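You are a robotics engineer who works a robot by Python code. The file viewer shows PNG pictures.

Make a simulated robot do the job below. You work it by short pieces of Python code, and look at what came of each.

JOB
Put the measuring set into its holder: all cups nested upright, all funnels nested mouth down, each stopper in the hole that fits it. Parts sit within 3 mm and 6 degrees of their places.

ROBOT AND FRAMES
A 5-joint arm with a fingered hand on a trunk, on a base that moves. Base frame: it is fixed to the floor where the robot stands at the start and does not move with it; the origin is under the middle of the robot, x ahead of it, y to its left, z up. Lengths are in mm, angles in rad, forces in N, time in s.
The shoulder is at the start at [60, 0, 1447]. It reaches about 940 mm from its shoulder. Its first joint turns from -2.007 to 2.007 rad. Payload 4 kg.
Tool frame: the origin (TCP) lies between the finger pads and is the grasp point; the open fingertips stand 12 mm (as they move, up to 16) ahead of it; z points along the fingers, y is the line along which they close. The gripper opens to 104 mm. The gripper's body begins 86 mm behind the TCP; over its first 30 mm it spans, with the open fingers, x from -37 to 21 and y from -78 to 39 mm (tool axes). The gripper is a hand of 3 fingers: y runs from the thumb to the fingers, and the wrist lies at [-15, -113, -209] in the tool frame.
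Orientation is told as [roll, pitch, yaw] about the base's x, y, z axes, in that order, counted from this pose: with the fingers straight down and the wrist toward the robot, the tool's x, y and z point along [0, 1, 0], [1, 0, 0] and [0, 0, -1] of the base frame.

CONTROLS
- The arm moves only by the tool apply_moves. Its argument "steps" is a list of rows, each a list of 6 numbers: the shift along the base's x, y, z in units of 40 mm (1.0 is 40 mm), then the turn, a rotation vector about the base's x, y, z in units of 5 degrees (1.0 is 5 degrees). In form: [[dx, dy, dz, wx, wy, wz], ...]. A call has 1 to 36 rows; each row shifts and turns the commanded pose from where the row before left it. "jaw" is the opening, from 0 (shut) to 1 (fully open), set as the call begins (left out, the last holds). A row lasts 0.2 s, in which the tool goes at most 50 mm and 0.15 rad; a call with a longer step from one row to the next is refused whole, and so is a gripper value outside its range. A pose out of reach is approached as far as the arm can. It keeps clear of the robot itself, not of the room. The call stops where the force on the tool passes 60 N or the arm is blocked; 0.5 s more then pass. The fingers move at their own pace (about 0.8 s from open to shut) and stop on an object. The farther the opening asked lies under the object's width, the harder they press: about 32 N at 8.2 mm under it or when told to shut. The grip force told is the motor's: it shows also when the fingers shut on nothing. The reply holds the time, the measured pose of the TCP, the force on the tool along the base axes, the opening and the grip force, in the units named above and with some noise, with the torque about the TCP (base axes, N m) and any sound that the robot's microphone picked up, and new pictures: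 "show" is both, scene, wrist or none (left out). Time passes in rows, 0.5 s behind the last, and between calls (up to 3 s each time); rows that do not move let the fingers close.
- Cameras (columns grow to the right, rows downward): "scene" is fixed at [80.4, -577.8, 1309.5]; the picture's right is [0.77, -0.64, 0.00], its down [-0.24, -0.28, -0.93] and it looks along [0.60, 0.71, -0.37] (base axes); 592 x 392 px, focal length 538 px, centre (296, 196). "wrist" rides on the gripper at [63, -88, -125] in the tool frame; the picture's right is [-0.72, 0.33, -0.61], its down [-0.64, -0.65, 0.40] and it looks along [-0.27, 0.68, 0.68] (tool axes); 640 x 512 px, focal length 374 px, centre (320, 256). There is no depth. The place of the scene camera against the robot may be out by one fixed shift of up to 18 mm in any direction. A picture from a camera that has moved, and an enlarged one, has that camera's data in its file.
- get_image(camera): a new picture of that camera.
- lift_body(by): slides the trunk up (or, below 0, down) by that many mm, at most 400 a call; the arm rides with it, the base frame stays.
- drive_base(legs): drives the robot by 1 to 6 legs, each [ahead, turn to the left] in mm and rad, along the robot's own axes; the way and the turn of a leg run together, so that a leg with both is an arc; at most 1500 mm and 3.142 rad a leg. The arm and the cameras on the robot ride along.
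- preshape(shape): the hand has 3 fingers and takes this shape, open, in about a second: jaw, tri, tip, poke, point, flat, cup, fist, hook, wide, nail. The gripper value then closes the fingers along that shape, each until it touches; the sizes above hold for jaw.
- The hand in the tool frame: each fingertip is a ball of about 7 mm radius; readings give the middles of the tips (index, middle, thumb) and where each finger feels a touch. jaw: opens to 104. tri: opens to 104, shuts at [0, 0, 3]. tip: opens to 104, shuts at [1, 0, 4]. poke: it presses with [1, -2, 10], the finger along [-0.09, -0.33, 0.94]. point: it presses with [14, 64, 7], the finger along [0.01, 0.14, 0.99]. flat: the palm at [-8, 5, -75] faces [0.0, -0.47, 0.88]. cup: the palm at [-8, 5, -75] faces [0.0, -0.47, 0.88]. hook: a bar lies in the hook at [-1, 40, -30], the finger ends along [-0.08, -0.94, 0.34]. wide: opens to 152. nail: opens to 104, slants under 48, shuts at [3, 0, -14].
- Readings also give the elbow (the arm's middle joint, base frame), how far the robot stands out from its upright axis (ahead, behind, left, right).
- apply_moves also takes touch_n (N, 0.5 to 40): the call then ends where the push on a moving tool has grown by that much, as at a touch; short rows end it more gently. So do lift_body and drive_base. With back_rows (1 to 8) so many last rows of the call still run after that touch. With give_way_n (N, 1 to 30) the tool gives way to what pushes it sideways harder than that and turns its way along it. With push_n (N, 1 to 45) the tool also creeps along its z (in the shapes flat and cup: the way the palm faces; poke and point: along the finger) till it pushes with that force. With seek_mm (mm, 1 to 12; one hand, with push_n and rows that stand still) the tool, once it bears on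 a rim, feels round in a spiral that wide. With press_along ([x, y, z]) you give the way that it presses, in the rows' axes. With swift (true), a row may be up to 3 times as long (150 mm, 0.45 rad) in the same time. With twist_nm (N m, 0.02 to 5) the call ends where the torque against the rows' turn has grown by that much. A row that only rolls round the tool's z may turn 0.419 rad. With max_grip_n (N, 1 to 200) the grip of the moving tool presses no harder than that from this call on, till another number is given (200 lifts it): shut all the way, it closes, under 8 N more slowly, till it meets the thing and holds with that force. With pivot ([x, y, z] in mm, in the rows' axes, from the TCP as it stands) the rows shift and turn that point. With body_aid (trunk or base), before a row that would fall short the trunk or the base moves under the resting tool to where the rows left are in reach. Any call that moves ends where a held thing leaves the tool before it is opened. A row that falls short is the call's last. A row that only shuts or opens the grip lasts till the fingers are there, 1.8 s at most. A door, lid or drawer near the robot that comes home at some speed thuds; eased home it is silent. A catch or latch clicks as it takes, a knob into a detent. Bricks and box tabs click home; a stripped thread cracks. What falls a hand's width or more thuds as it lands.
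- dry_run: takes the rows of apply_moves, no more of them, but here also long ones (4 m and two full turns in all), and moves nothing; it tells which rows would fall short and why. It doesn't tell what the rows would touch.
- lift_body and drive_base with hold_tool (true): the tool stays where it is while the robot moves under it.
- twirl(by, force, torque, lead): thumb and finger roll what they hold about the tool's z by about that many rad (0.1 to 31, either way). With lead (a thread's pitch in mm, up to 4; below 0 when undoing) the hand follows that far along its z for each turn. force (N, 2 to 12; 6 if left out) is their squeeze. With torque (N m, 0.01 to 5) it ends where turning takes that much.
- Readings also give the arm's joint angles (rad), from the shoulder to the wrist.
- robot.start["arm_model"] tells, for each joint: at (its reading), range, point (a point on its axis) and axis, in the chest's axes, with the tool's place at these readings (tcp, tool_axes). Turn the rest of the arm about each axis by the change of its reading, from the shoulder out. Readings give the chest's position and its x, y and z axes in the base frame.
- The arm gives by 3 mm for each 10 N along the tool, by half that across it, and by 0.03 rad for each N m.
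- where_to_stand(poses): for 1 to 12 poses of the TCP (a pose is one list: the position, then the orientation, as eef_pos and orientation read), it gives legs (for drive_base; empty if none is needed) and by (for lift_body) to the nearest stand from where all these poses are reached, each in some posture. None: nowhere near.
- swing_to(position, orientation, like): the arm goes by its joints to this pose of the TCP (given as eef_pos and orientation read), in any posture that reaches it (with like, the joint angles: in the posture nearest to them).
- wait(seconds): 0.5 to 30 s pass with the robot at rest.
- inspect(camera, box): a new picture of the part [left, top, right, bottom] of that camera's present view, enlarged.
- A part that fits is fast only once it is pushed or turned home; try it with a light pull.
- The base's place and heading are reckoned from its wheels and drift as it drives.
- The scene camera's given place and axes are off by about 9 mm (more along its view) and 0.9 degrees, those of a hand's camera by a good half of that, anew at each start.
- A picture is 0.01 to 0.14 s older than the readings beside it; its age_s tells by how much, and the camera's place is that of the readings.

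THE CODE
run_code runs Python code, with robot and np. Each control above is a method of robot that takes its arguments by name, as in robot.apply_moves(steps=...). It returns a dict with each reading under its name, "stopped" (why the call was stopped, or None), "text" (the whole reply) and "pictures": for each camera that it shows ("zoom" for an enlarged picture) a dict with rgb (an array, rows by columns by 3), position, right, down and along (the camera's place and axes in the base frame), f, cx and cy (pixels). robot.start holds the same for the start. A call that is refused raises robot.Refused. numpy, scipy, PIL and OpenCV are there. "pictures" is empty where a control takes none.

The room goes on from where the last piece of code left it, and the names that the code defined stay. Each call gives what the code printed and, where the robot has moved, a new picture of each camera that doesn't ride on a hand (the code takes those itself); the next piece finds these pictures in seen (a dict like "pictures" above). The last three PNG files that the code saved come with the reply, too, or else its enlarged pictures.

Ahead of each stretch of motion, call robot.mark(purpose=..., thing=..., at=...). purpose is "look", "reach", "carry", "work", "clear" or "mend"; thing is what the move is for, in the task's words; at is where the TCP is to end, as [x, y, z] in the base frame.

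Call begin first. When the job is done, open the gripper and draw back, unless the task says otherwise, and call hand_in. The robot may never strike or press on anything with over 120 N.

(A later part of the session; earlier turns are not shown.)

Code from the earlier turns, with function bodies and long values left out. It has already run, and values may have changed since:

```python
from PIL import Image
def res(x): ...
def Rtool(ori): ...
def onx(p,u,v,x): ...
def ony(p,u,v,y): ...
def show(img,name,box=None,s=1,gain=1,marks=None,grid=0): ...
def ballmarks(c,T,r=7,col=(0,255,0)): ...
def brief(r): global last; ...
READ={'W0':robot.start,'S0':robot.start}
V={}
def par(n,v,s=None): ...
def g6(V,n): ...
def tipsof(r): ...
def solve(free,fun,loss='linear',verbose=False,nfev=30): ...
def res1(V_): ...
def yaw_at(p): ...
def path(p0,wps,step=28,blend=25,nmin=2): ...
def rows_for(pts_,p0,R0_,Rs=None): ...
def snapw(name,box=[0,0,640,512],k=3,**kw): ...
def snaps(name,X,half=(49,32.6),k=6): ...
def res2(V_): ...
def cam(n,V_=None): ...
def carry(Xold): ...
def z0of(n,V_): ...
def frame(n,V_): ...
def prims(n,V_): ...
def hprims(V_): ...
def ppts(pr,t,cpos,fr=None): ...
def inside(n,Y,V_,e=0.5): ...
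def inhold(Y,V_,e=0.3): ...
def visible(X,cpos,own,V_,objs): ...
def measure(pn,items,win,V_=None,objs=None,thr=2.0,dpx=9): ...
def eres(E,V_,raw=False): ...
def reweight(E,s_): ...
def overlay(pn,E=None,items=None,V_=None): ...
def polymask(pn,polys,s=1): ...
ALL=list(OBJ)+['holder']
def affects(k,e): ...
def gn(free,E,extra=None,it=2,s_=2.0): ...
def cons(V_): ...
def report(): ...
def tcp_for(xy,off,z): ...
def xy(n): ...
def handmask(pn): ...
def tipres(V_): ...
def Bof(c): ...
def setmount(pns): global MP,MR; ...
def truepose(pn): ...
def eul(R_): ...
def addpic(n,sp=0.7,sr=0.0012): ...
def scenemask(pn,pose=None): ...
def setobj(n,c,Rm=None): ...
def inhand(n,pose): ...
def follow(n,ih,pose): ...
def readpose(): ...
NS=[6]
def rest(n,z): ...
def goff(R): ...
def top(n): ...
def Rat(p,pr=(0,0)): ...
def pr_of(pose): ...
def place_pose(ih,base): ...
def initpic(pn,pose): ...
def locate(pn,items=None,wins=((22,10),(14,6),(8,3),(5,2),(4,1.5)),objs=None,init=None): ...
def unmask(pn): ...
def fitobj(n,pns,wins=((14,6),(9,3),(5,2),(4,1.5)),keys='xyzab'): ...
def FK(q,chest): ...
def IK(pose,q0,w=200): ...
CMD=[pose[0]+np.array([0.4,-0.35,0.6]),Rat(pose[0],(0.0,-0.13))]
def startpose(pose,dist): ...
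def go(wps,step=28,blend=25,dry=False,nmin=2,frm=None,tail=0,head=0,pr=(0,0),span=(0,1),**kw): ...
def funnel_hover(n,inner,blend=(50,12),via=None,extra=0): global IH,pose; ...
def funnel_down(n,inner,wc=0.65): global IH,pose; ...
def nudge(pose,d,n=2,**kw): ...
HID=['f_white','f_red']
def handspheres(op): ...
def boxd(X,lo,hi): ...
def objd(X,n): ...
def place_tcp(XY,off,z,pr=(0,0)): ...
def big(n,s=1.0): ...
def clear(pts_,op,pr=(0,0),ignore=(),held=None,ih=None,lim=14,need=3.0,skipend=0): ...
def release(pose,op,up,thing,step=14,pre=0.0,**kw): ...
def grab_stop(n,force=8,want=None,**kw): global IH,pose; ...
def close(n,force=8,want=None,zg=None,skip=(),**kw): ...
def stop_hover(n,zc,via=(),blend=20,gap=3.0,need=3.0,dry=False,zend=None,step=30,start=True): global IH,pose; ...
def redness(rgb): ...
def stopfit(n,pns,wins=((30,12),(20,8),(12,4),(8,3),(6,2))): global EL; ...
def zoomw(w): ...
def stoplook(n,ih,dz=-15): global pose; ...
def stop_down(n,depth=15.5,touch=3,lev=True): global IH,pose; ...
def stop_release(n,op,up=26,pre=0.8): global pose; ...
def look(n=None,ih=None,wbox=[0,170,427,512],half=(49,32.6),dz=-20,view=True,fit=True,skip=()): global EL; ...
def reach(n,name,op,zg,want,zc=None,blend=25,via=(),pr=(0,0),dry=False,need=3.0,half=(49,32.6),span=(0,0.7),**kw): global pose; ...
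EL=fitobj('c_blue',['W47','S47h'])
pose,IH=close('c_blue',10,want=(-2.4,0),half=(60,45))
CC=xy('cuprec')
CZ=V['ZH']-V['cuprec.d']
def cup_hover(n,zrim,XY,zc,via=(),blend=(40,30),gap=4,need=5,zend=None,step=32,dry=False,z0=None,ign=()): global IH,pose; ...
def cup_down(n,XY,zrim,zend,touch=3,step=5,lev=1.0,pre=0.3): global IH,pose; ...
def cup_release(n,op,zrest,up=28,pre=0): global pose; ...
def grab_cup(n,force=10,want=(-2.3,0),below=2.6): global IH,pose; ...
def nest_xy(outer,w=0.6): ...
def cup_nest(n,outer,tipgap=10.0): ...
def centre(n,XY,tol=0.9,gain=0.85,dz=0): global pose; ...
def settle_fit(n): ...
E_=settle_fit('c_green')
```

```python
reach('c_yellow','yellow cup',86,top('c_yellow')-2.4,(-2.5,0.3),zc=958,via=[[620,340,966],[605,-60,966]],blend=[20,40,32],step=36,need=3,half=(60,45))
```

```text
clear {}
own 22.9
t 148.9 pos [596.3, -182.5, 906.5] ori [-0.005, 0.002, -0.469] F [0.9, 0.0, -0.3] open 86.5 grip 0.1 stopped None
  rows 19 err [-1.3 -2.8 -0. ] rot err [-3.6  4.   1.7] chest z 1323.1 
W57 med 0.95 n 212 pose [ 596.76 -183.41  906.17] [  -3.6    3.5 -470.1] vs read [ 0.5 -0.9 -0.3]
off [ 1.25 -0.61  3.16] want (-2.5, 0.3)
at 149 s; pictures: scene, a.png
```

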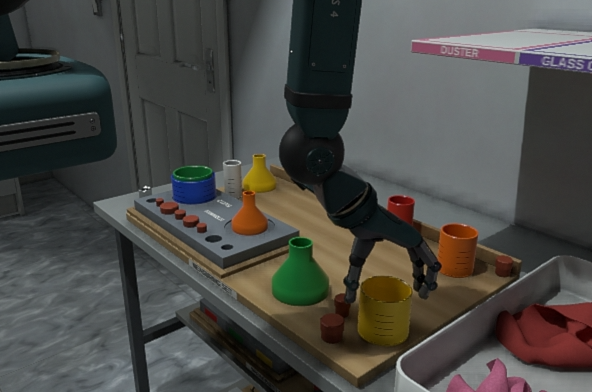

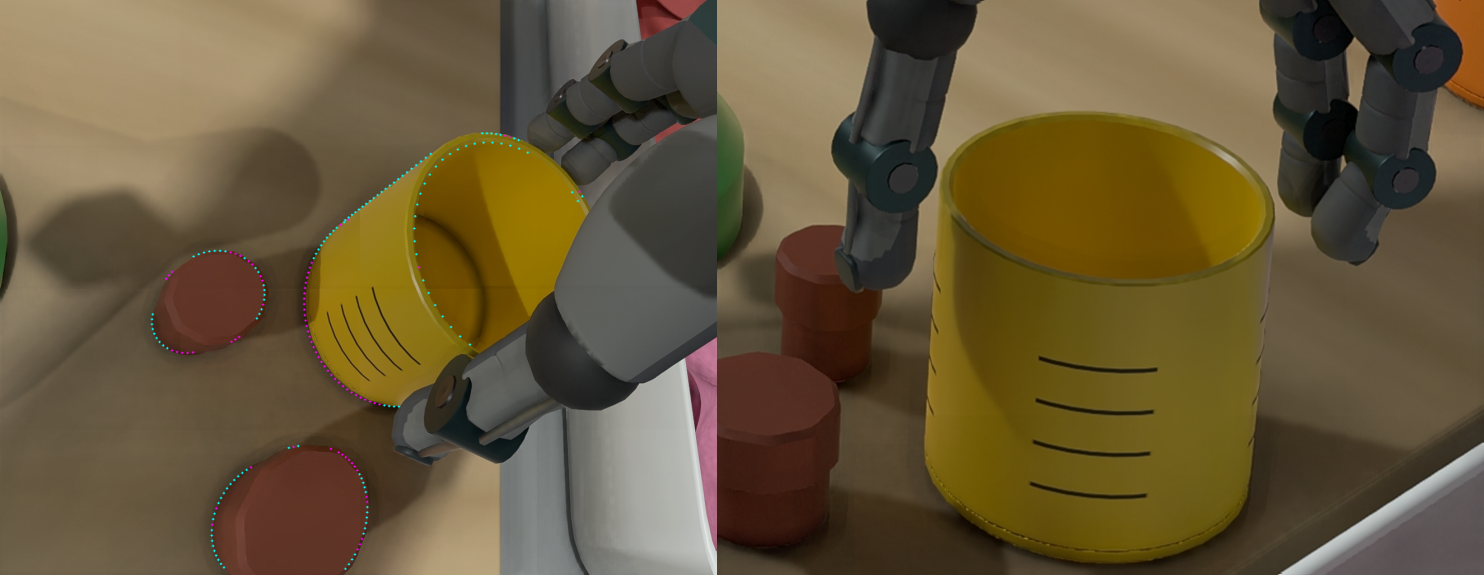

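```python
def align(n,want,zg,tol=2.0):
    global pose
    off=pose[1].T@(np.r_[xy(n),pose[0][2]-3.5]-pose[0]);d=pose[1]@np.r_[off[:2]-np.array(want[:2]),0];d[2]=zg-pose[0][2]
    if np.linalg.norm(d)>tol:
        CMD[0]=CMD[0]+0.6*(pose[0]-CMD[0]);nudge(pose,d,n=1);pose=(pose[0]+d,pose[1])
align('c_yellow',(-2.3,0),top('c_yellow')-2.2)
grab_cup('c_yellow',below=2.2)
cup_hover('c_yellow',top('c_green'),nest_xy('c_green'),1016,blend=(60,22),zend=1016,step=36)
```

```text
t 149.5 pos [598.1, -180.9, 907.8] ori [-0.006, 0.003, -0.462] F [0.3, 0.3, -0.3] open 86.5 grip 0.1 stopped None
  rows 1 err [ 0.3 -0.9  1.1] rot err [-1.2  1.7  3. ] chest z 1323.1 
t 150.8 pos [598.1, -180.9, 907.7] ori [-0.006, 0.002, -0.463] F [-0.4, 0.5, 0.1] open 65.9 grip 10.3 stopped None
[[6.2, 38.1, 3.7], [-11.5, 38.8, 3.4], [-0.3, -42.7, 3.1]] touch [[4.8, 33.0, 4.4], [-10.4, 33.3, 4.2], [-1.7, -37.3, 2.0]]
W58 med 1.25 n 101 pose [ 598.38 -180.88  908.93] [  -6.1    2.3 -462.8] vs read [0.3 0.  1.2]
c_yellow base [ 595.93 -181.17  839.5 ] tilt deg xy [-0.04 -0.16] med 0.64 n [156, 220] sd [0.07 0.06 0.05 0.   0.  ]
in hand [-0.932 -1.904 69.441] [-0.009 -0.002 -1.   ]
clear {'f_orange': (10.4, 33, [616.0, 217.0, 1016.0])}
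t 155.5 pos [624.7, 379.5, 998.9] ori [-0.008, 0.002, 0.725] F [0.2, -0.1, -2.0] open 65.4 grip 10.1 stopped None
  rows 21 err [1.2 3.5 0.9] rot err [0.5 0.9 4.3] chest z 1323.1 
[[5.7, 33.0, 3.3], [-9.9, 32.7, 4.2], [-1.4, -35.7, 3.1]] [[6.2, 38.1, 3.7], [-11.0, 38.2, 3.9], [0.0, -41.8, 2.5]]
W59 med 0.61 n 319 pose [625.53 379.89 998.02] [ -7.2   4.  724.2] vs read [ 0.8  0.4 -0.9]
c_yellow base [625.73 376.89 929.24] tilt deg xy [-0.42  0.24] med 0.51 n [156, 160] sd [0.09 0.07 0.08 0.   0.  ]
in hand [-1.881 -1.56  68.793] [ 0.001 -0.007 -1.   ]
err [2.7  3.35] gap 4.66
at 156 s; pictures: scene, b.png, a.png
```

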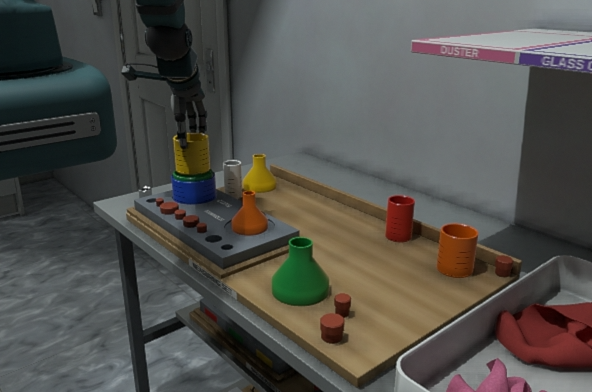

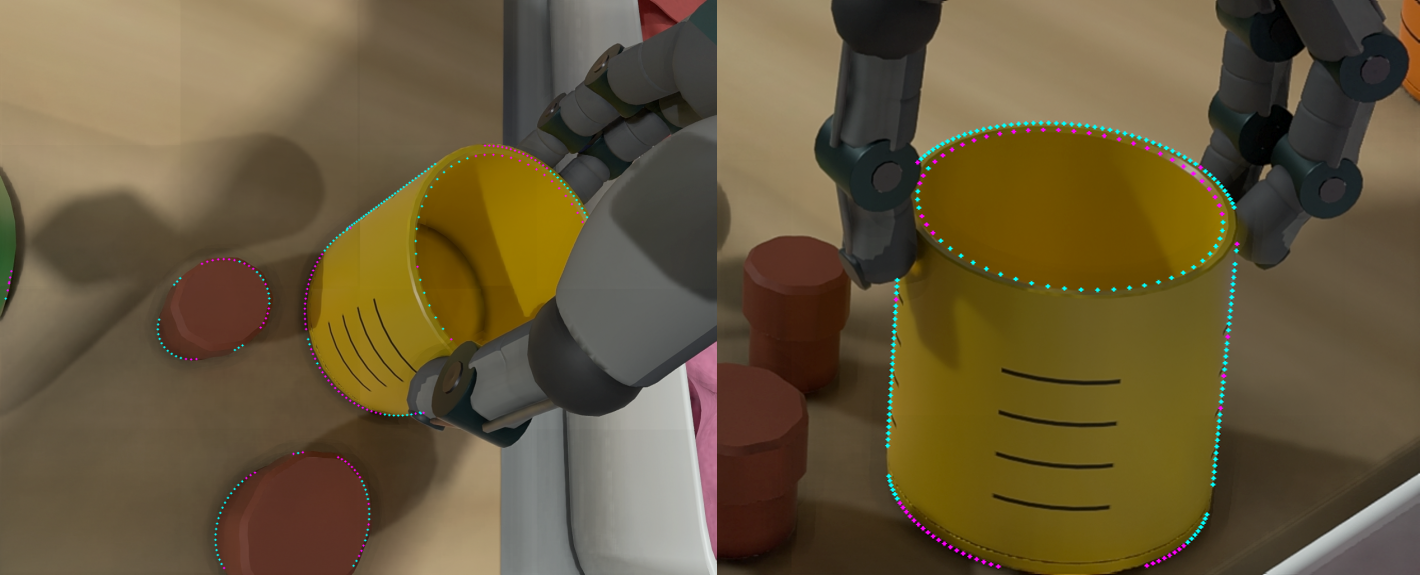

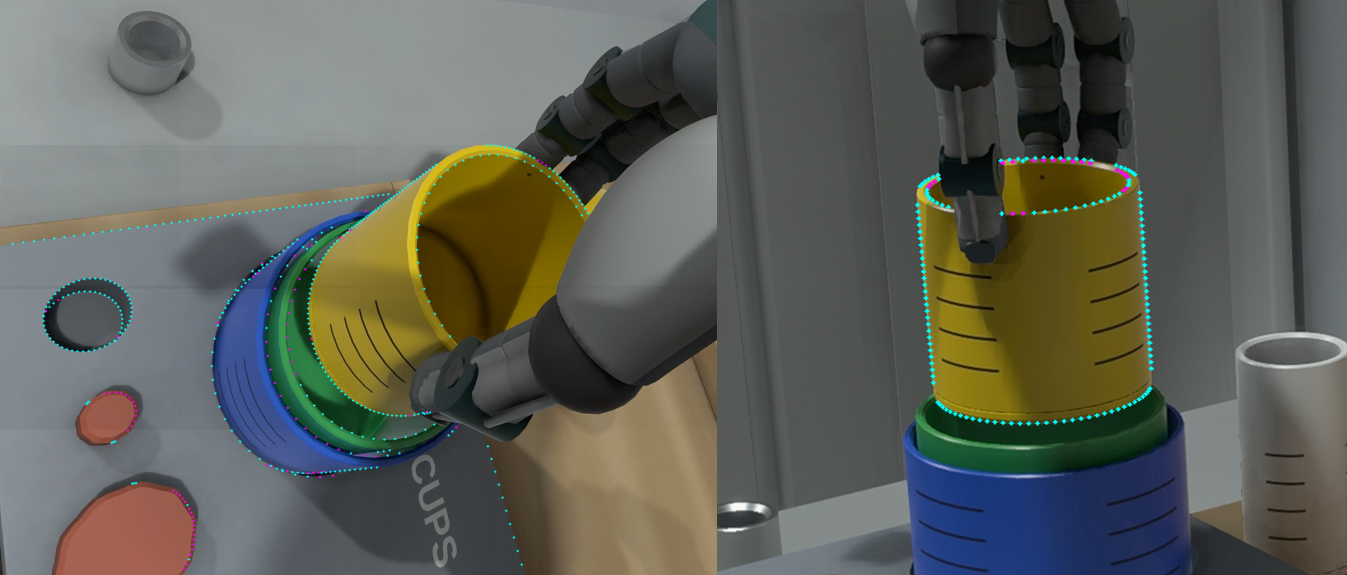

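```python
def cup_nest(n,outer,tipgap=11.8):
    CMD[0]=CMD[0]+0.45*(pose[0]-CMD[0])
    ih=inhand(n,pose);cup_down(n,nest_xy(outer),top(outer),top(outer)+tipgap-ih[0][2],touch=2.5,step=5,pre=0.2)
cup_nest('c_yellow','c_green')
```

```text
t 159.3 pos [622.9, 375.5, 938.7] ori [-0.01, -0.002, 0.72] F [-0.3, -0.6, -0.9] open 63.3 grip 10.1 stopped stopped in row 15: the force on the tool changed by as much as was asked; the commanded pose now lies on the row's line, as far along as the tool got
t: 159.3
eef_pos: [622.9, 375.5, 938.7]
orientation: [-0.01, -0.002, 0.72]
contact_force: [-0.3, -0.6, -0.9]
ft_torque: [0.02, 0.03, -0.01]
opening: 63.3
finger_force: 10.1
shape: jaw
fingertips: [[6.2, 38.1, 3.7], [-11.0, 38.2, 3.9], [0.0, -41.8, 2.5]]
touch: [[4.7, 33.3, 4.0], [-10.2, 32.6, 5.2], [-1.1, -35.3, 3.3]]
joint angles: [-0.709, 0.998, 0.0, 1.847, 0.0, -0.351, -0.016]
elbow: [442.1, 19
  rows 15 err [ 0.1 -1.   2.3] rot err [ 1.1 -4.1 -0.9] chest z 1323.0 
[[4.7, 33.3, 4.0], [-10.2, 32.6, 5.2], [-1.1, -35.3, 3.3]]
W60 med 0.76 n 332 pose [623.22 375.61 937.86] [ -9.4  -0.4 721.4] vs read [ 0.3  0.1 -0.8]
c_yellow base [624.4  372.27 868.88] tilt deg xy [-0.76  0.6 ] med 0.57 n [77, 84] sd [0.2  0.18 0.11 0.   0.  ]
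in hand [-2.643 -1.341 69.015] [ 0.007 -0.003 -1.   ]
err [ 1.37 -1.27] centre err [ 0.86 -1.39] z 868.88 want 867.5957220512753
at 159 s; pictures: scene, a.png
```

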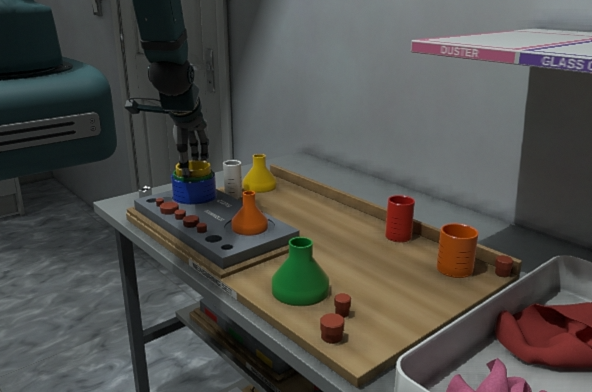

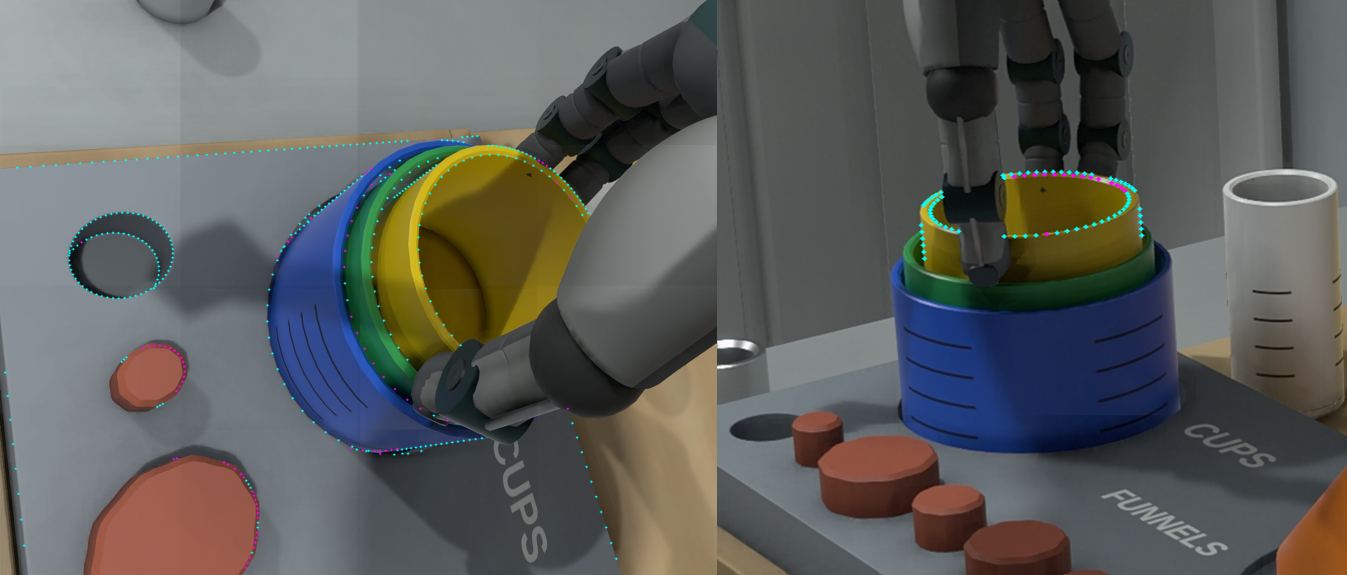

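```python
def cup_release(n,op,zrest,up=28,pre=0):
    global pose
    c,Rm=frame(n,V);T=c+Rm[:,2]*V[n+'.H']*0.7
    release(pose,op,up,n[2:]+' cup',pre=pre);setobj(n,[T[0],T[1],zrest])
    pose=look(n,dz=-45,skip=HID,half=(49,45),fit=False,view=False);w,s_=f'W{NS[0]}',f'S{NS[0]}h'
    E_=EL+fitobj(n,[w,s_],wins=((14,6),(9,3),(6,2),(4,1.5)),keys='xyz');print('centre err',(xy(n)-CC).round(2),'top',round(top(n),2))
    a=show(overlay(w,E_),None,s=0.56);b=overlay(s_,E_);b=show(b,None,s=a.shape[0]/b.shape[0]);hh=min(a.shape[0],b.shape[0]);Image.fromarray(np.hstack([a[:hh],b[:hh]])).save('a.png')
cup_release('c_yellow',80,CZ+7.7,pre=0.4)
reach('c_orange','orange cup',76,top('c_orange')-2.4,(-2.5,0.3),zc=936,via=[[632,335,972],[740,40,968]],blend=[20,50,18],step=34,need=3,dry=True)
```

```text
t 161.4 pos [622.3, 375.5, 966.4] ori [-0.008, -0.002, 0.72] F [0.2, -0.2, 0.4] open 80.1 grip 0.1 stopped None
W61 med 0.54 n 360 pose [622.94 376.21 966.47] [ -8.4  -0.8 721.6] vs read [0.6 0.7 0.1]
c_yellow base [623.58 372.07 863.18] tilt deg xy [0. 0.] med 0.7 n [96, 98] sd [0.09 0.07 0.09]
centre err [ 0.04 -1.59] top 932.79
clear {}
own 7.1
every row is in reach
fingertips at the last pose, as now bent (base frame): [[873.0, -147.0, 905.0], [869.0, -164.0, 905.0], [779.0, -130.0, 906.0]]
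at 161 s; pictures: scene, a.png
```

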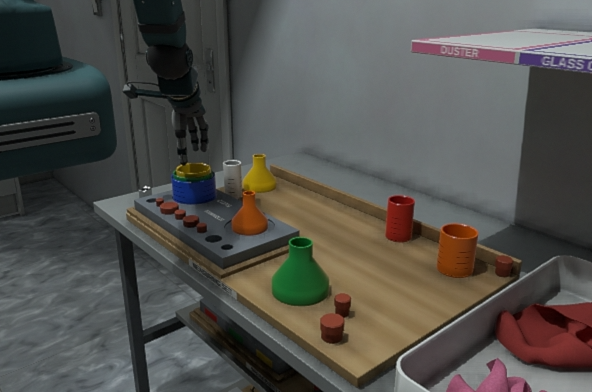

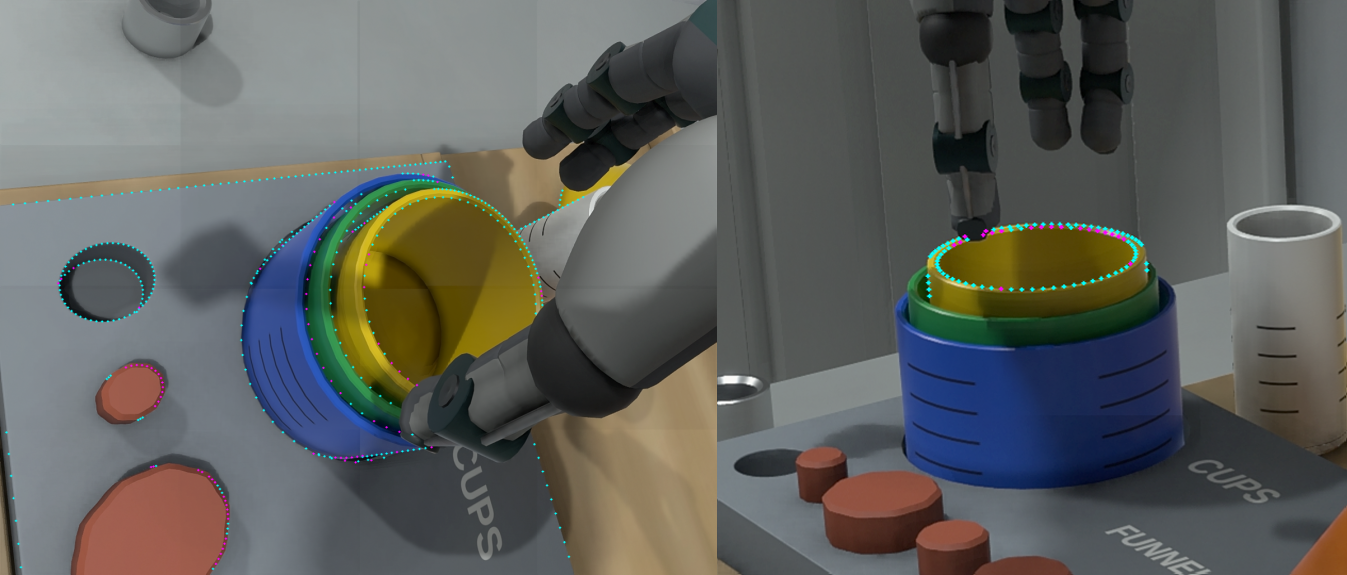

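```python
reach('c_orange','orange cup',78,top('c_orange')-2.4,(-2.5,0.3),zc=938,via=[[632,335,972],[740,40,962]],blend=[20,50,18],step=32,need=3,half=(60,45))
```

```text
clear {}
own 8.9
t 166.1 pos [828.3, -141.9, 908.8] ori [-0.001, 0.007, -0.251] F [0.0, 1.2, -0.1] open 78.9 grip 0.1 stopped None
  rows 21 err [ 1.3 -0.6 -1.3] rot err [ 0.8  7.  -0.6] chest z 1323.1 
W62 med 0.51 n 141 pose [ 827.71 -141.55  908.51] [   1.3    9.  -251.7] vs read [-0.6  0.4 -0.3]
off [-2.44 -0.4   1.93] want (-2.5, 0.3)
at 166 s; pictures: scene, a.png
```

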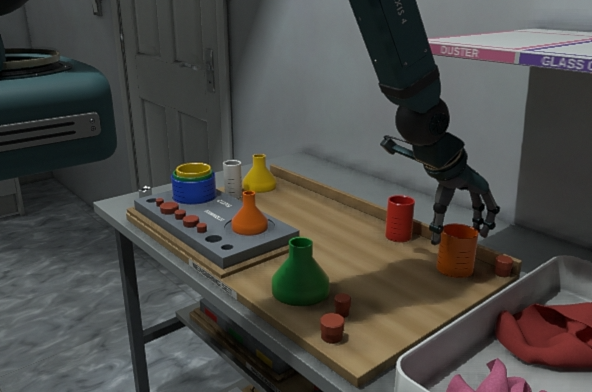

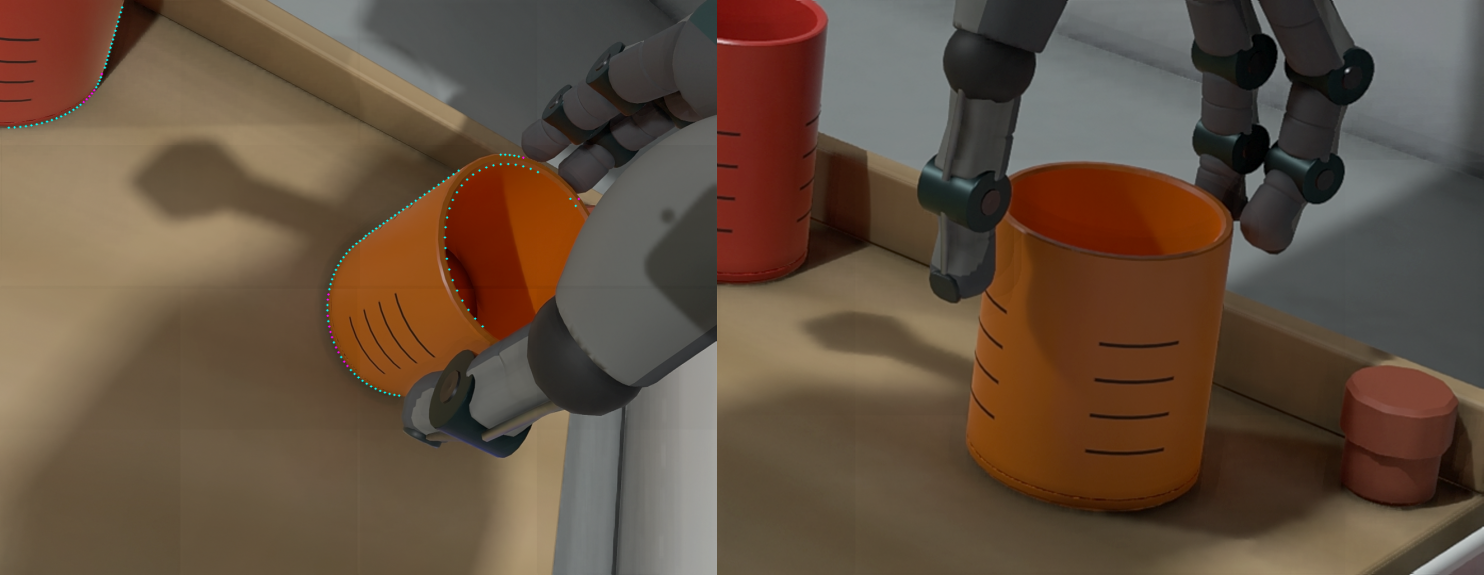

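```python
grab_cup('c_orange',below=1.8,want=(-2.6,-0.2))
cup_hover('c_orange',top('c_yellow'),nest_xy('c_yellow'),1024,z0=935,via=[[740,0,1000],[690,170,1026]],blend=(18,50,50,20),zend=1026,step=34)
```

```text
t 167.4 pos [826.9, -142.0, 910.4] ori [-0.001, 0.007, -0.249] F [0.1, -0.1, -0.1] open 56.9 grip 5.4 stopped None
  rows 4 err [-0.7 -0.7 -0.3] rot err [-1.   2.4  2. ] chest z 1323.1 
[[5.7, 33.6, 3.7], [-11.0, 35.6, 4.5], [0.1, -37.6, 2.7]] touch [[5.2, 28.2, 3.5], None, [-1.7, -31.0, 2.6]]
W63 med 0.28 n 42 pose [ 827.82 -141.35  910.92] [   0.1    7.5 -249.8] vs read [0.9 0.6 0.5]
c_orange base [ 826.18 -143.6   839.82] tilt deg xy [-0.08  0.05] med 0.64 n [161, 179] sd [0.08 0.07 0.07 0.   0.  ]
in hand [-2.59  -0.507 71.104] [ 0.001 -0.009 -1.   ]
clear {}
t 172.1 pos [620.9, 375.9, 1004.6] ori [0.002, 0.009, 0.708] F [-0.1, -0.7, -1.3] open 52.3 grip 9.6 stopped None
  rows 21 err [-1.9  0.2 -3.3] rot err [1.  0.9 0.7] chest z 1323.1 
[[4.7, 28.0, 3.8], [-10.8, 28.5, 4.0], [-1.5, -31.6, 3.3]] [[5.5, 33.3, 3.6], [-10.2, 33.5, 3.5], [-0.5, -36.3, 2.7]]
W64 med 0.62 n 377 pose [ 621.27  376.21 1006.11] [  2.6   9.9 708.3] vs read [0.4 0.3 1.5]
c_orange base [622.48 372.45 935.76] tilt deg xy [-0.1   0.22] med 0.48 n [162, 148] sd [0.09 0.07 0.09 0.   0.  ]
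in hand [-3.83  -0.837 70.351] [ 0.007 -0.009 -1.   ]
err [-1.08 -0.58] gap 2.96
at 172 s; pictures: scene, b.png, a.png
```

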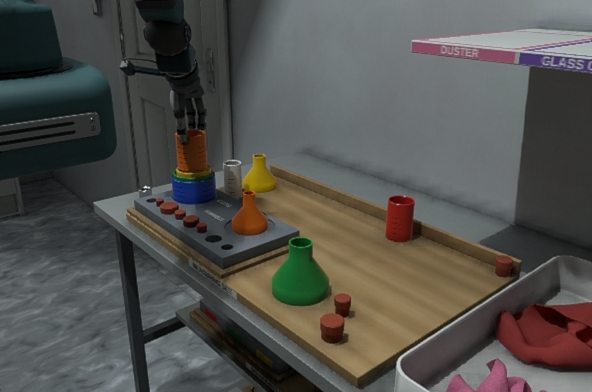

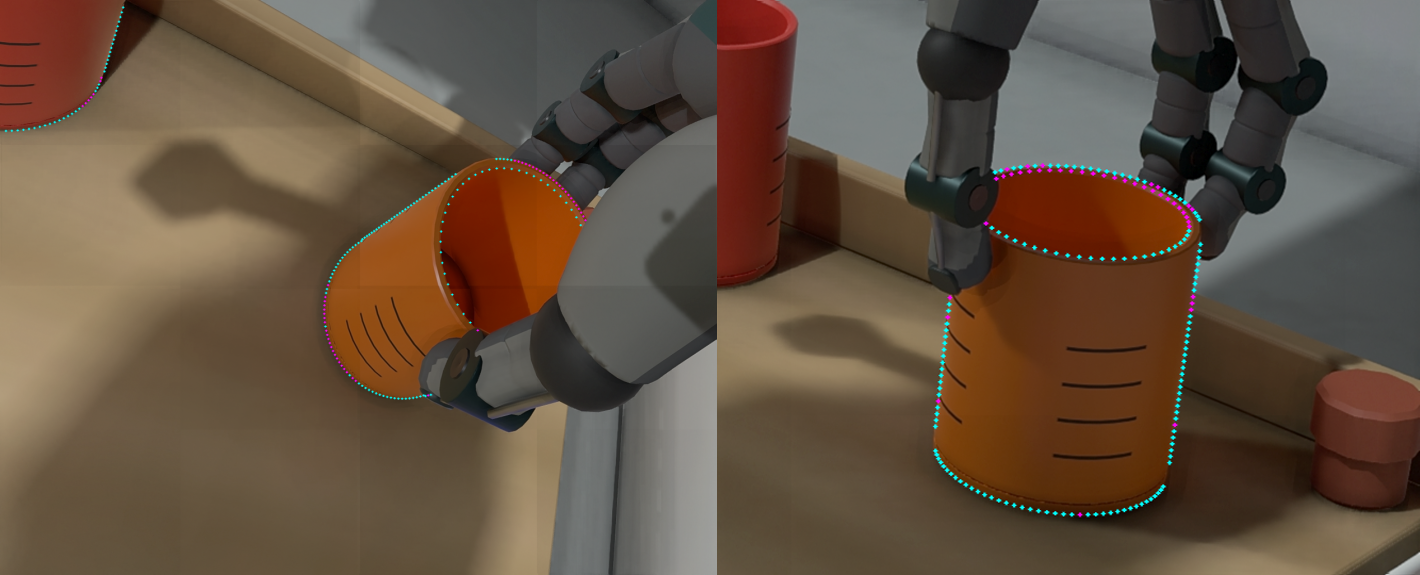

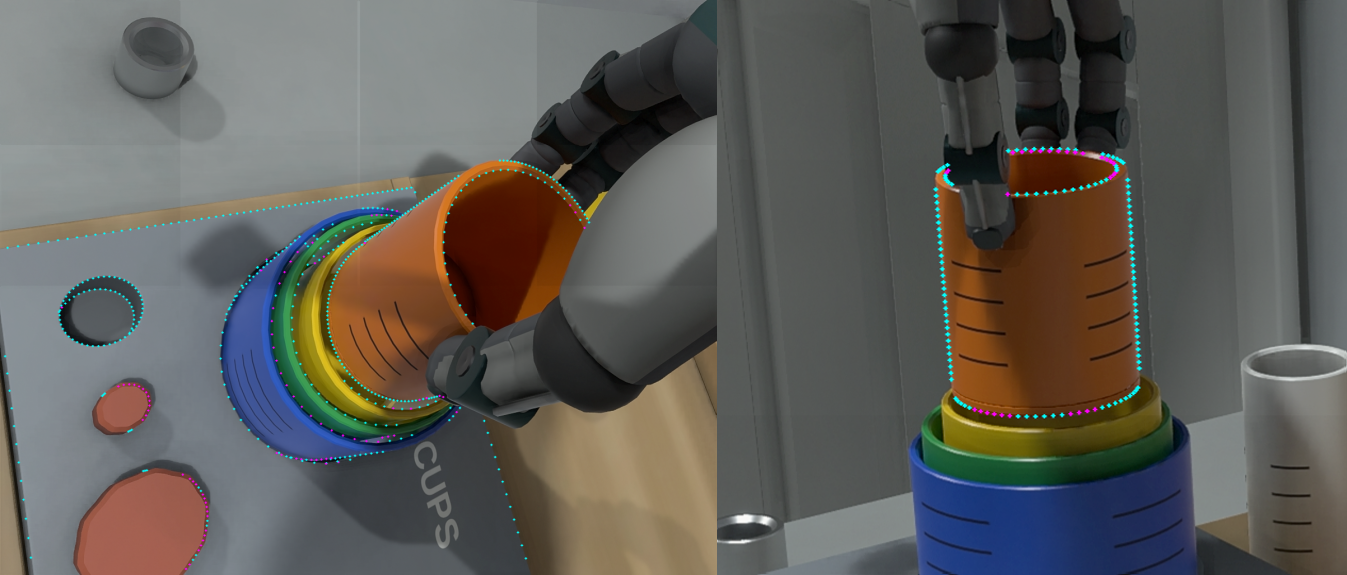

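```python
cup_nest('c_orange','c_yellow',tipgap=12.3)
c,Rm=frame('c_orange',V);print('mid',(c+Rm[:,2]*50)[:2]-CC)
```

```text
t 175.8 pos [623.5, 378.2, 946.6] ori [-0.002, 0.005, 0.709] F [-0.6, 0.2, 0.9] open 52.7 grip 10.4 stopped stopped in row 15: the force on the tool changed by as much as was asked; the commanded pose now lies on the row's line, as far along as the tool got
t: 175.8
eef_pos: [623.5, 378.2, 946.6]
orientation: [-0.002, 0.005, 0.709]
contact_force: [-0.6, 0.2, 0.9]
ft_torque: [0.05, -0.04, 0.0]
opening: 52.7
finger_force: 10.4
shape: jaw
fingertips: [[5.5, 33.3, 3.6], [-10.2, 33.5, 3.5], [0.5, -36.2, 2.9]]
touch: [[5.4, 28.2, 4.2], [-8.9, 28.8, 6.2], [-0.8, -30.7, 3.0]]
joint angles: [-0.709, 0.979, 0.0, 1.848, 0.0, -0.326, 0.002]
elbow: [439.8, 197.1,
  rows 15 err [1.2 1.4 1.5] rot err [-0.3 -4.7  0.7] chest z 1323.0 
[[5.4, 28.2, 4.2], [-8.9, 28.8, 6.2], [-0.8, -30.7, 3.0]]
W65 med 0.52 n 380 pose [623.66 377.14 946.03] [  0.5   5.8 707.4] vs read [ 0.2 -1.1 -0.6]
c_orange base [625.66 374.07 875.16] tilt deg xy [-0.88  0.03] med 0.48 n [69, 72] sd [0.26 0.27 0.12 0.   0.  ]
in hand [-3.663 -0.063 70.872] [ 0.011 -0.017 -1.   ]
err [2.1  1.04] centre err [2.12 0.41] z 875.16 want 874.7417228220912
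mid [1.351 0.439]
at 176 s; pictures: scene, a.png
```

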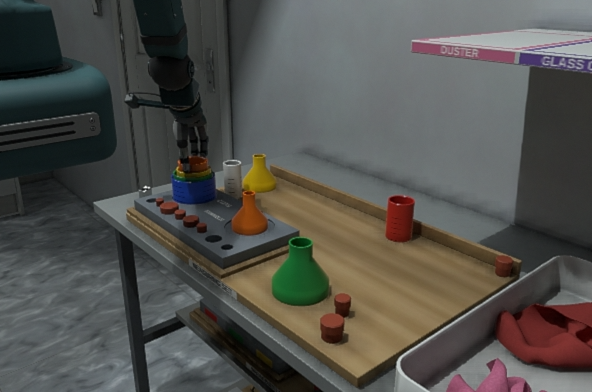

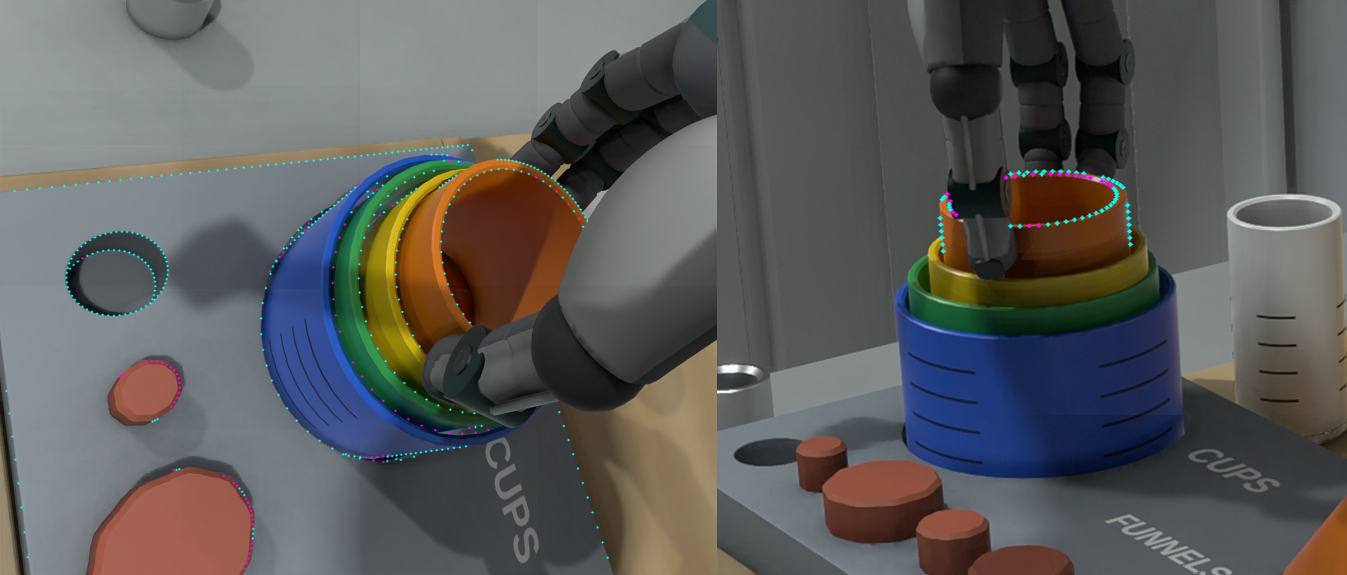

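```python
def centre(n,XY,tol=1.0,gain=0.75,dz=0):
    global pose
    c,Rm=frame(n,V);e=XY-(c+Rm[:,2]*V[n+'.H']*0.65)[:2]
    if np.linalg.norm(e)<tol:return
    d=np.r_[gain*e,dz];ih=inhand(n,pose);CMD[0]=pose[0].copy();nudge(pose,d,n=1);pose=(pose[0]+d,pose[1]);follow(n,ih,pose)
centre('c_orange',nest_xy('c_yellow',0.8))
cup_release('c_orange',68,CZ+11.6,pre=0.4)
reach('c_red','red cup',68,top('c_red')-2.2,(-3,0.0),zc=942,via=[[640,345,980],[770,130,966]],blend=[20,50,16],step=32,need=3,dry=True)
```

```text
t 176.3 pos [621.8, 375.9, 946.7] ori [0.002, 0.008, 0.709] F [0.8, 0.1, -0.8] open 52.7 grip 10.3 stopped None
  rows 1 err [-0.8 -0.7  0.7] rot err [-0.4  3.  -0.2] chest z 1323.0 
t 178.3 pos [620.7, 377.1, 976.0] ori [0.002, 0.004, 0.708] F [-0.5, 0.2, -0.2] open 69.9 grip 0.0 stopped None
W66 med 0.6 n 402 pose [621.72 377.17 975.01] [  2.4   5.7 707.7] vs read [ 1.   0.1 -1. ]
c_orange base [623.63 373.45 866.45] tilt deg xy [0. 0.] med 0.92 n [83, 90] sd [0.09 0.1  0.1 ]
centre err [ 0.09 -0.21] top 939.65
clear {'shelf': (11.5, 23, [850.0, 8.0, 940.0])}
own 9.9
every row is in reach
fingertips at the last pose, as now bent (base frame): [[892.0, 8.0, 911.0], [893.0, -9.0, 911.0], [809.0, 4.0, 912.0]]
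at 178 s; pictures: scene, a.png
```

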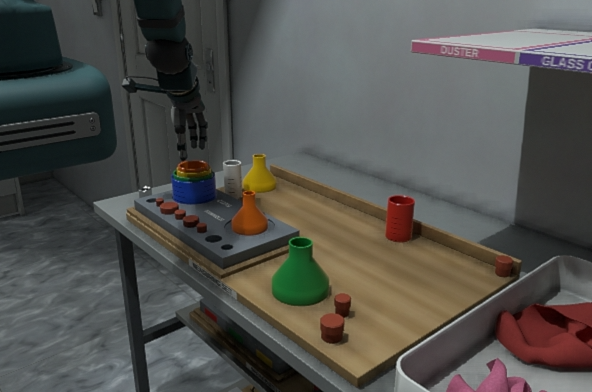

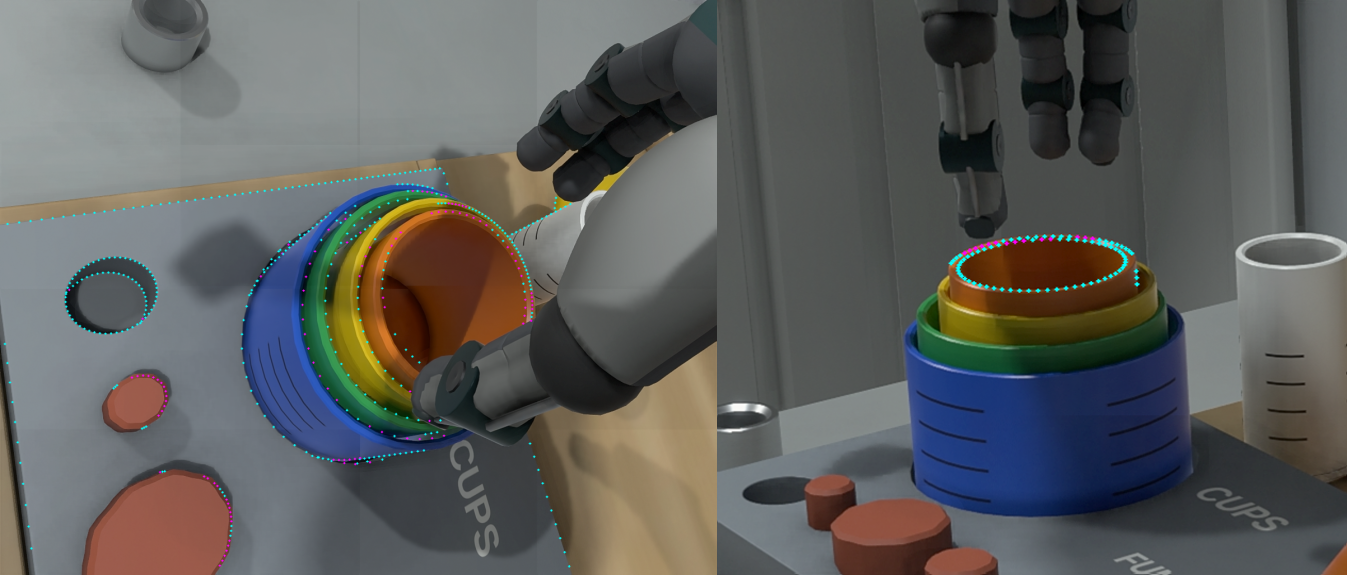

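```python
V['c_orange.z']=CZ+11.5
reach('c_red','red cup',68,top('c_red')-1.8,(-3.2,-0.2),zc=942,via=[[640,345,980],[770,130,966]],blend=[20,50,16],step=32,need=3,half=(55,45))
```

```text
clear {'shelf': (11.5, 23, [850.0, 9.0, 940.0])}
own 10.2
t 182.2 pos [850.3, 4.1, 914.6] ori [-0.001, 0.009, -0.016] F [0.5, 0.2, 0.0] open 69.9 grip 0.0 stopped None
  rows 17 err [-2.3  0.  -0.2] rot err [-0.8  9.   3. ] chest z 1323.1 
W67 med 0.56 n 101 pose [850.67   4.04 914.17] [  0.4   9.9 -17. ] vs read [ 0.4 -0.1 -0.4]
off [-3.13  1.79  2.84] want (-3.2, -0.2)
at 182 s; pictures: scene, a.png
```

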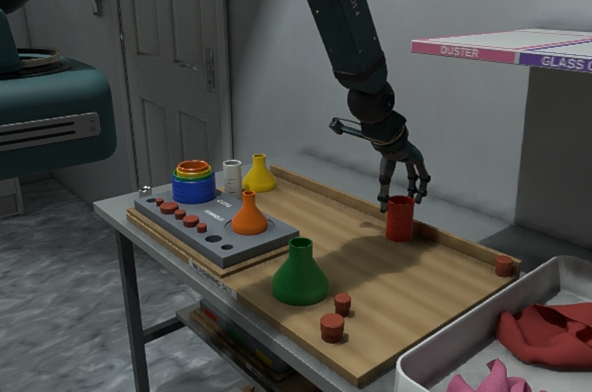

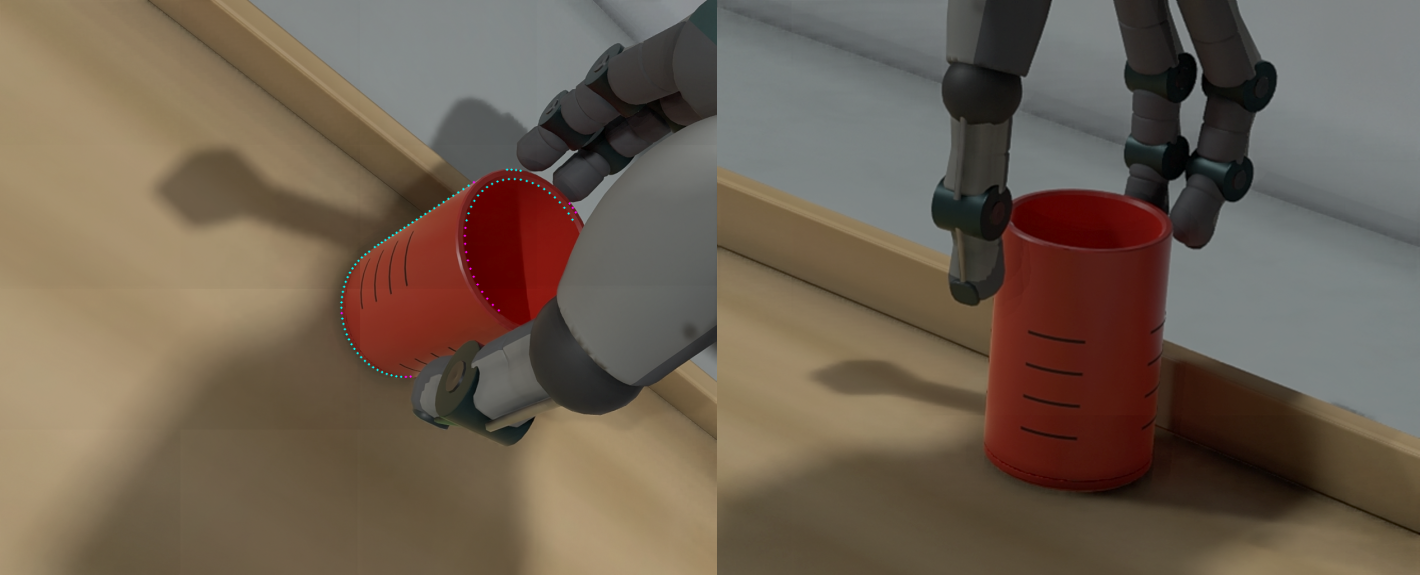

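```python
grab_cup('c_red',below=1.5,want=(-3.2,-0.2))
cup_hover('c_red',top('c_orange'),nest_xy('c_orange'),1034,z0=938,via=[[740,150,1030]],blend=(16,60,20),zend=1036,step=34)
```

```text
t 183.4 pos [853.2, 3.8, 915.5] ori [0.001, 0.009, -0.018] F [0.8, 0.3, 0.7] open 44.8 grip 5.6 stopped None
  rows 4 err [ 0.5 -0.3  0.4] rot err [1.7 3.5 0.1] chest z 1323.1 
[[6.3, 26.8, 3.9], [-10.7, 27.7, 4.7], [0.4, -34.2, 2.5]] touch [[4.7, 21.2, 3.8], None, [-2.2, -27.8, 2.6]]
Traceback (most recent call last):
  File "code68", line 6, in look
    pose,E_=locate(w,[k for k in ALL if k!=n and k not in skip]);scenemask(s_,pose)
            ~~~~~~^^^^^^^^^^^^^^^^^^^^^^^^^^^^^^^^^^^^^^^^^^^^^^
  File "code27", line 32, in locate
    E_=measure(pn,items or ALL,win,objs=objs);m,sd=gn([f'{pn}_{i}' for i in range(6)],E_,None,2,s_)
                                                   ~~^^^^^^^^^^^^^^^^^^^^^^^^^^^^^^^^^^^^^^^^^^^^^^
  File "code17", line 14, in gn
    reweight(E,s_);off=np.r_[0,np.cumsum([len(e['t']) for e in E])];r0=eres(E,V);x0=extra(V) if extra else np.zeros(0)
                                                                       ~~~~^^^^^
  File "code16", line 139, in eres
    return r if raw else np.concatenate(r)
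                         ~~~~~~~~~~~~~~^^^
ValueError: need at least one array to concatenate
at 183 s; pictures: scene, 974_zoom.png, 975_zoom.png, 976_zoom.png
```

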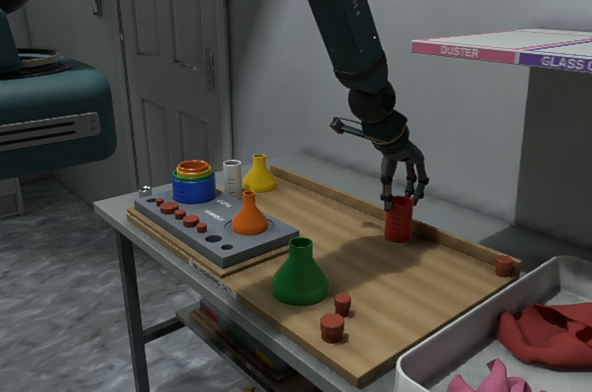

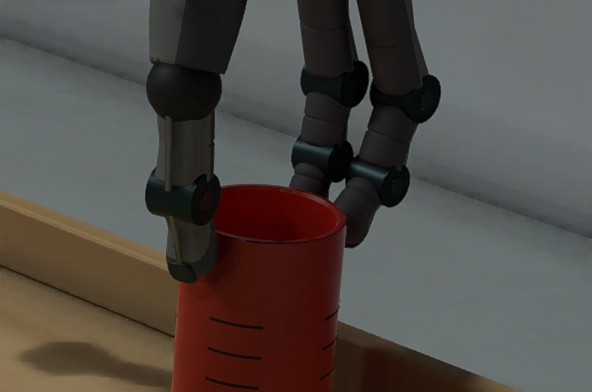

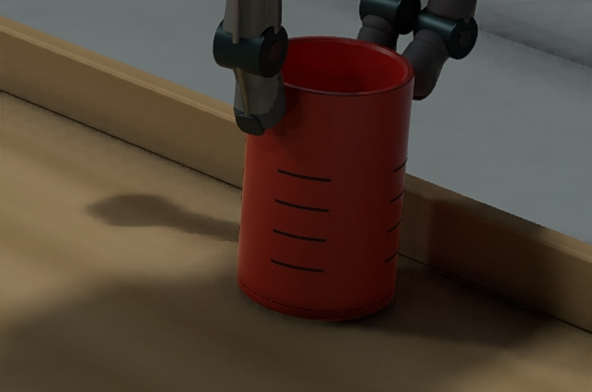

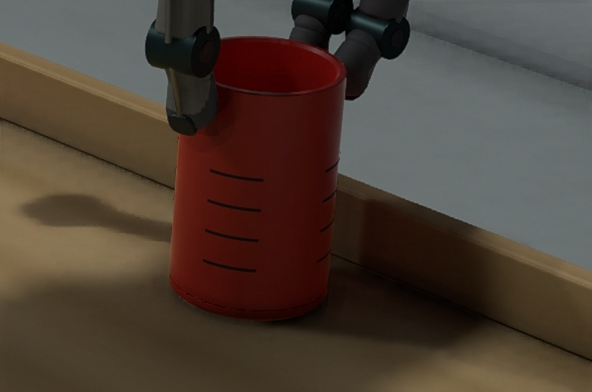

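```python
def locate(pn,items=None,wins=((22,10),(14,6),(8,3),(5,2),(4,1.5)),objs=None,init=None):
    r=READ[pn];initpic(pn,init or (np.array(r['eef_pos']),Rtool(r['orientation'])));handmask(pn);m=0
    for win,s_ in wins:
        E_=measure(pn,items or ALL,win,objs=objs)
        if not E_:break
        m,sd=gn([f'{pn}_{i}' for i in range(6)],E_,None,2,s_)
    p_,R_=truepose(pn);print(pn,'med',round(m,2),'n',sum(len(e['t']) for e in E_),'pose',p_.round(2),(eul(R_)*1e3).round(1),'vs read',(p_-READ[pn]['eef_pos']).round(1))
    return (p_,R_),E_
pose,_=locate('W68',['holder']);scenemask('S68h',pose);EL=fitobj('c_red',['W68','S68h'],wins=((24,10),(14,6),(9,3),(5,2),(4,1.5)));IH=inhand('c_red',pose);print(IH)
assert abs(IH[0][1])<4.5 and IH[1][2]<-0.995
IH=(np.array([IH[0][0],-1.5,IH[0][2]]),np.array([0,-0.005,-1.]))
cup_hover('c_red',top('c_orange'),nest_xy('c_orange'),1034,z0=938,via=[[740,150,1030]],blend=(16,60,20),zend=1036,step=34,gap=5)
```

```text
W68 med 0 n 0 pose [853.2   3.8 915.5] [  1.   9. -18.] vs read [-0.  0.  0.]
c_red base [850.55   1.74 839.87] tilt deg xy [-0.26  0.1 ] med 1.01 n [171, 142] sd [0.1  0.07 0.11 0.   0.  ]
(array([-2.179, -1.934, 75.648]), array([ 0.003, -0.014, -1.   ]))
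clear {'rail': (13.3, 28, [853.0, 4.0, 916.0]), 'shelf': (12.6, 23, [846.0, 14.0, 944.0])}
t 187.2 pos [622.9, 376.2, 1022.2] ori [0.0, 0.005, 0.71] F [0.5, 0.2, -0.5] open 41.2 grip 9.8 stopped None
  rows 17 err [-0.7 -0.3  1.4] rot err [-0.   0.   1.7] chest z 1323.1 
[[5.4, 22.3, 3.3], [-10.1, 21.3, 4.3], [-0.5, -28.2, 2.2]] [[6.4, 26.1, 3.7], [-10.5, 25.7, 4.2], [0.5, -32.4, 3.2]]
W69 med 0.65 n 433 pose [ 623.32  375.63 1021.75] [  0.6   6.5 708.6] vs read [ 0.4 -0.6 -0.5]
c_red base [621.97 373.16 946.69] tilt deg xy [ 0.39 -1.03] med 0.73 n [172, 125] sd [0.1  0.08 0.1  0.   0.  ]
in hand [-1.049 -2.15  75.069] [-0.018 -0.013 -1.   ]
err [-1.6  -0.42] gap 6.52
at 187 s; pictures: scene, a.png
```

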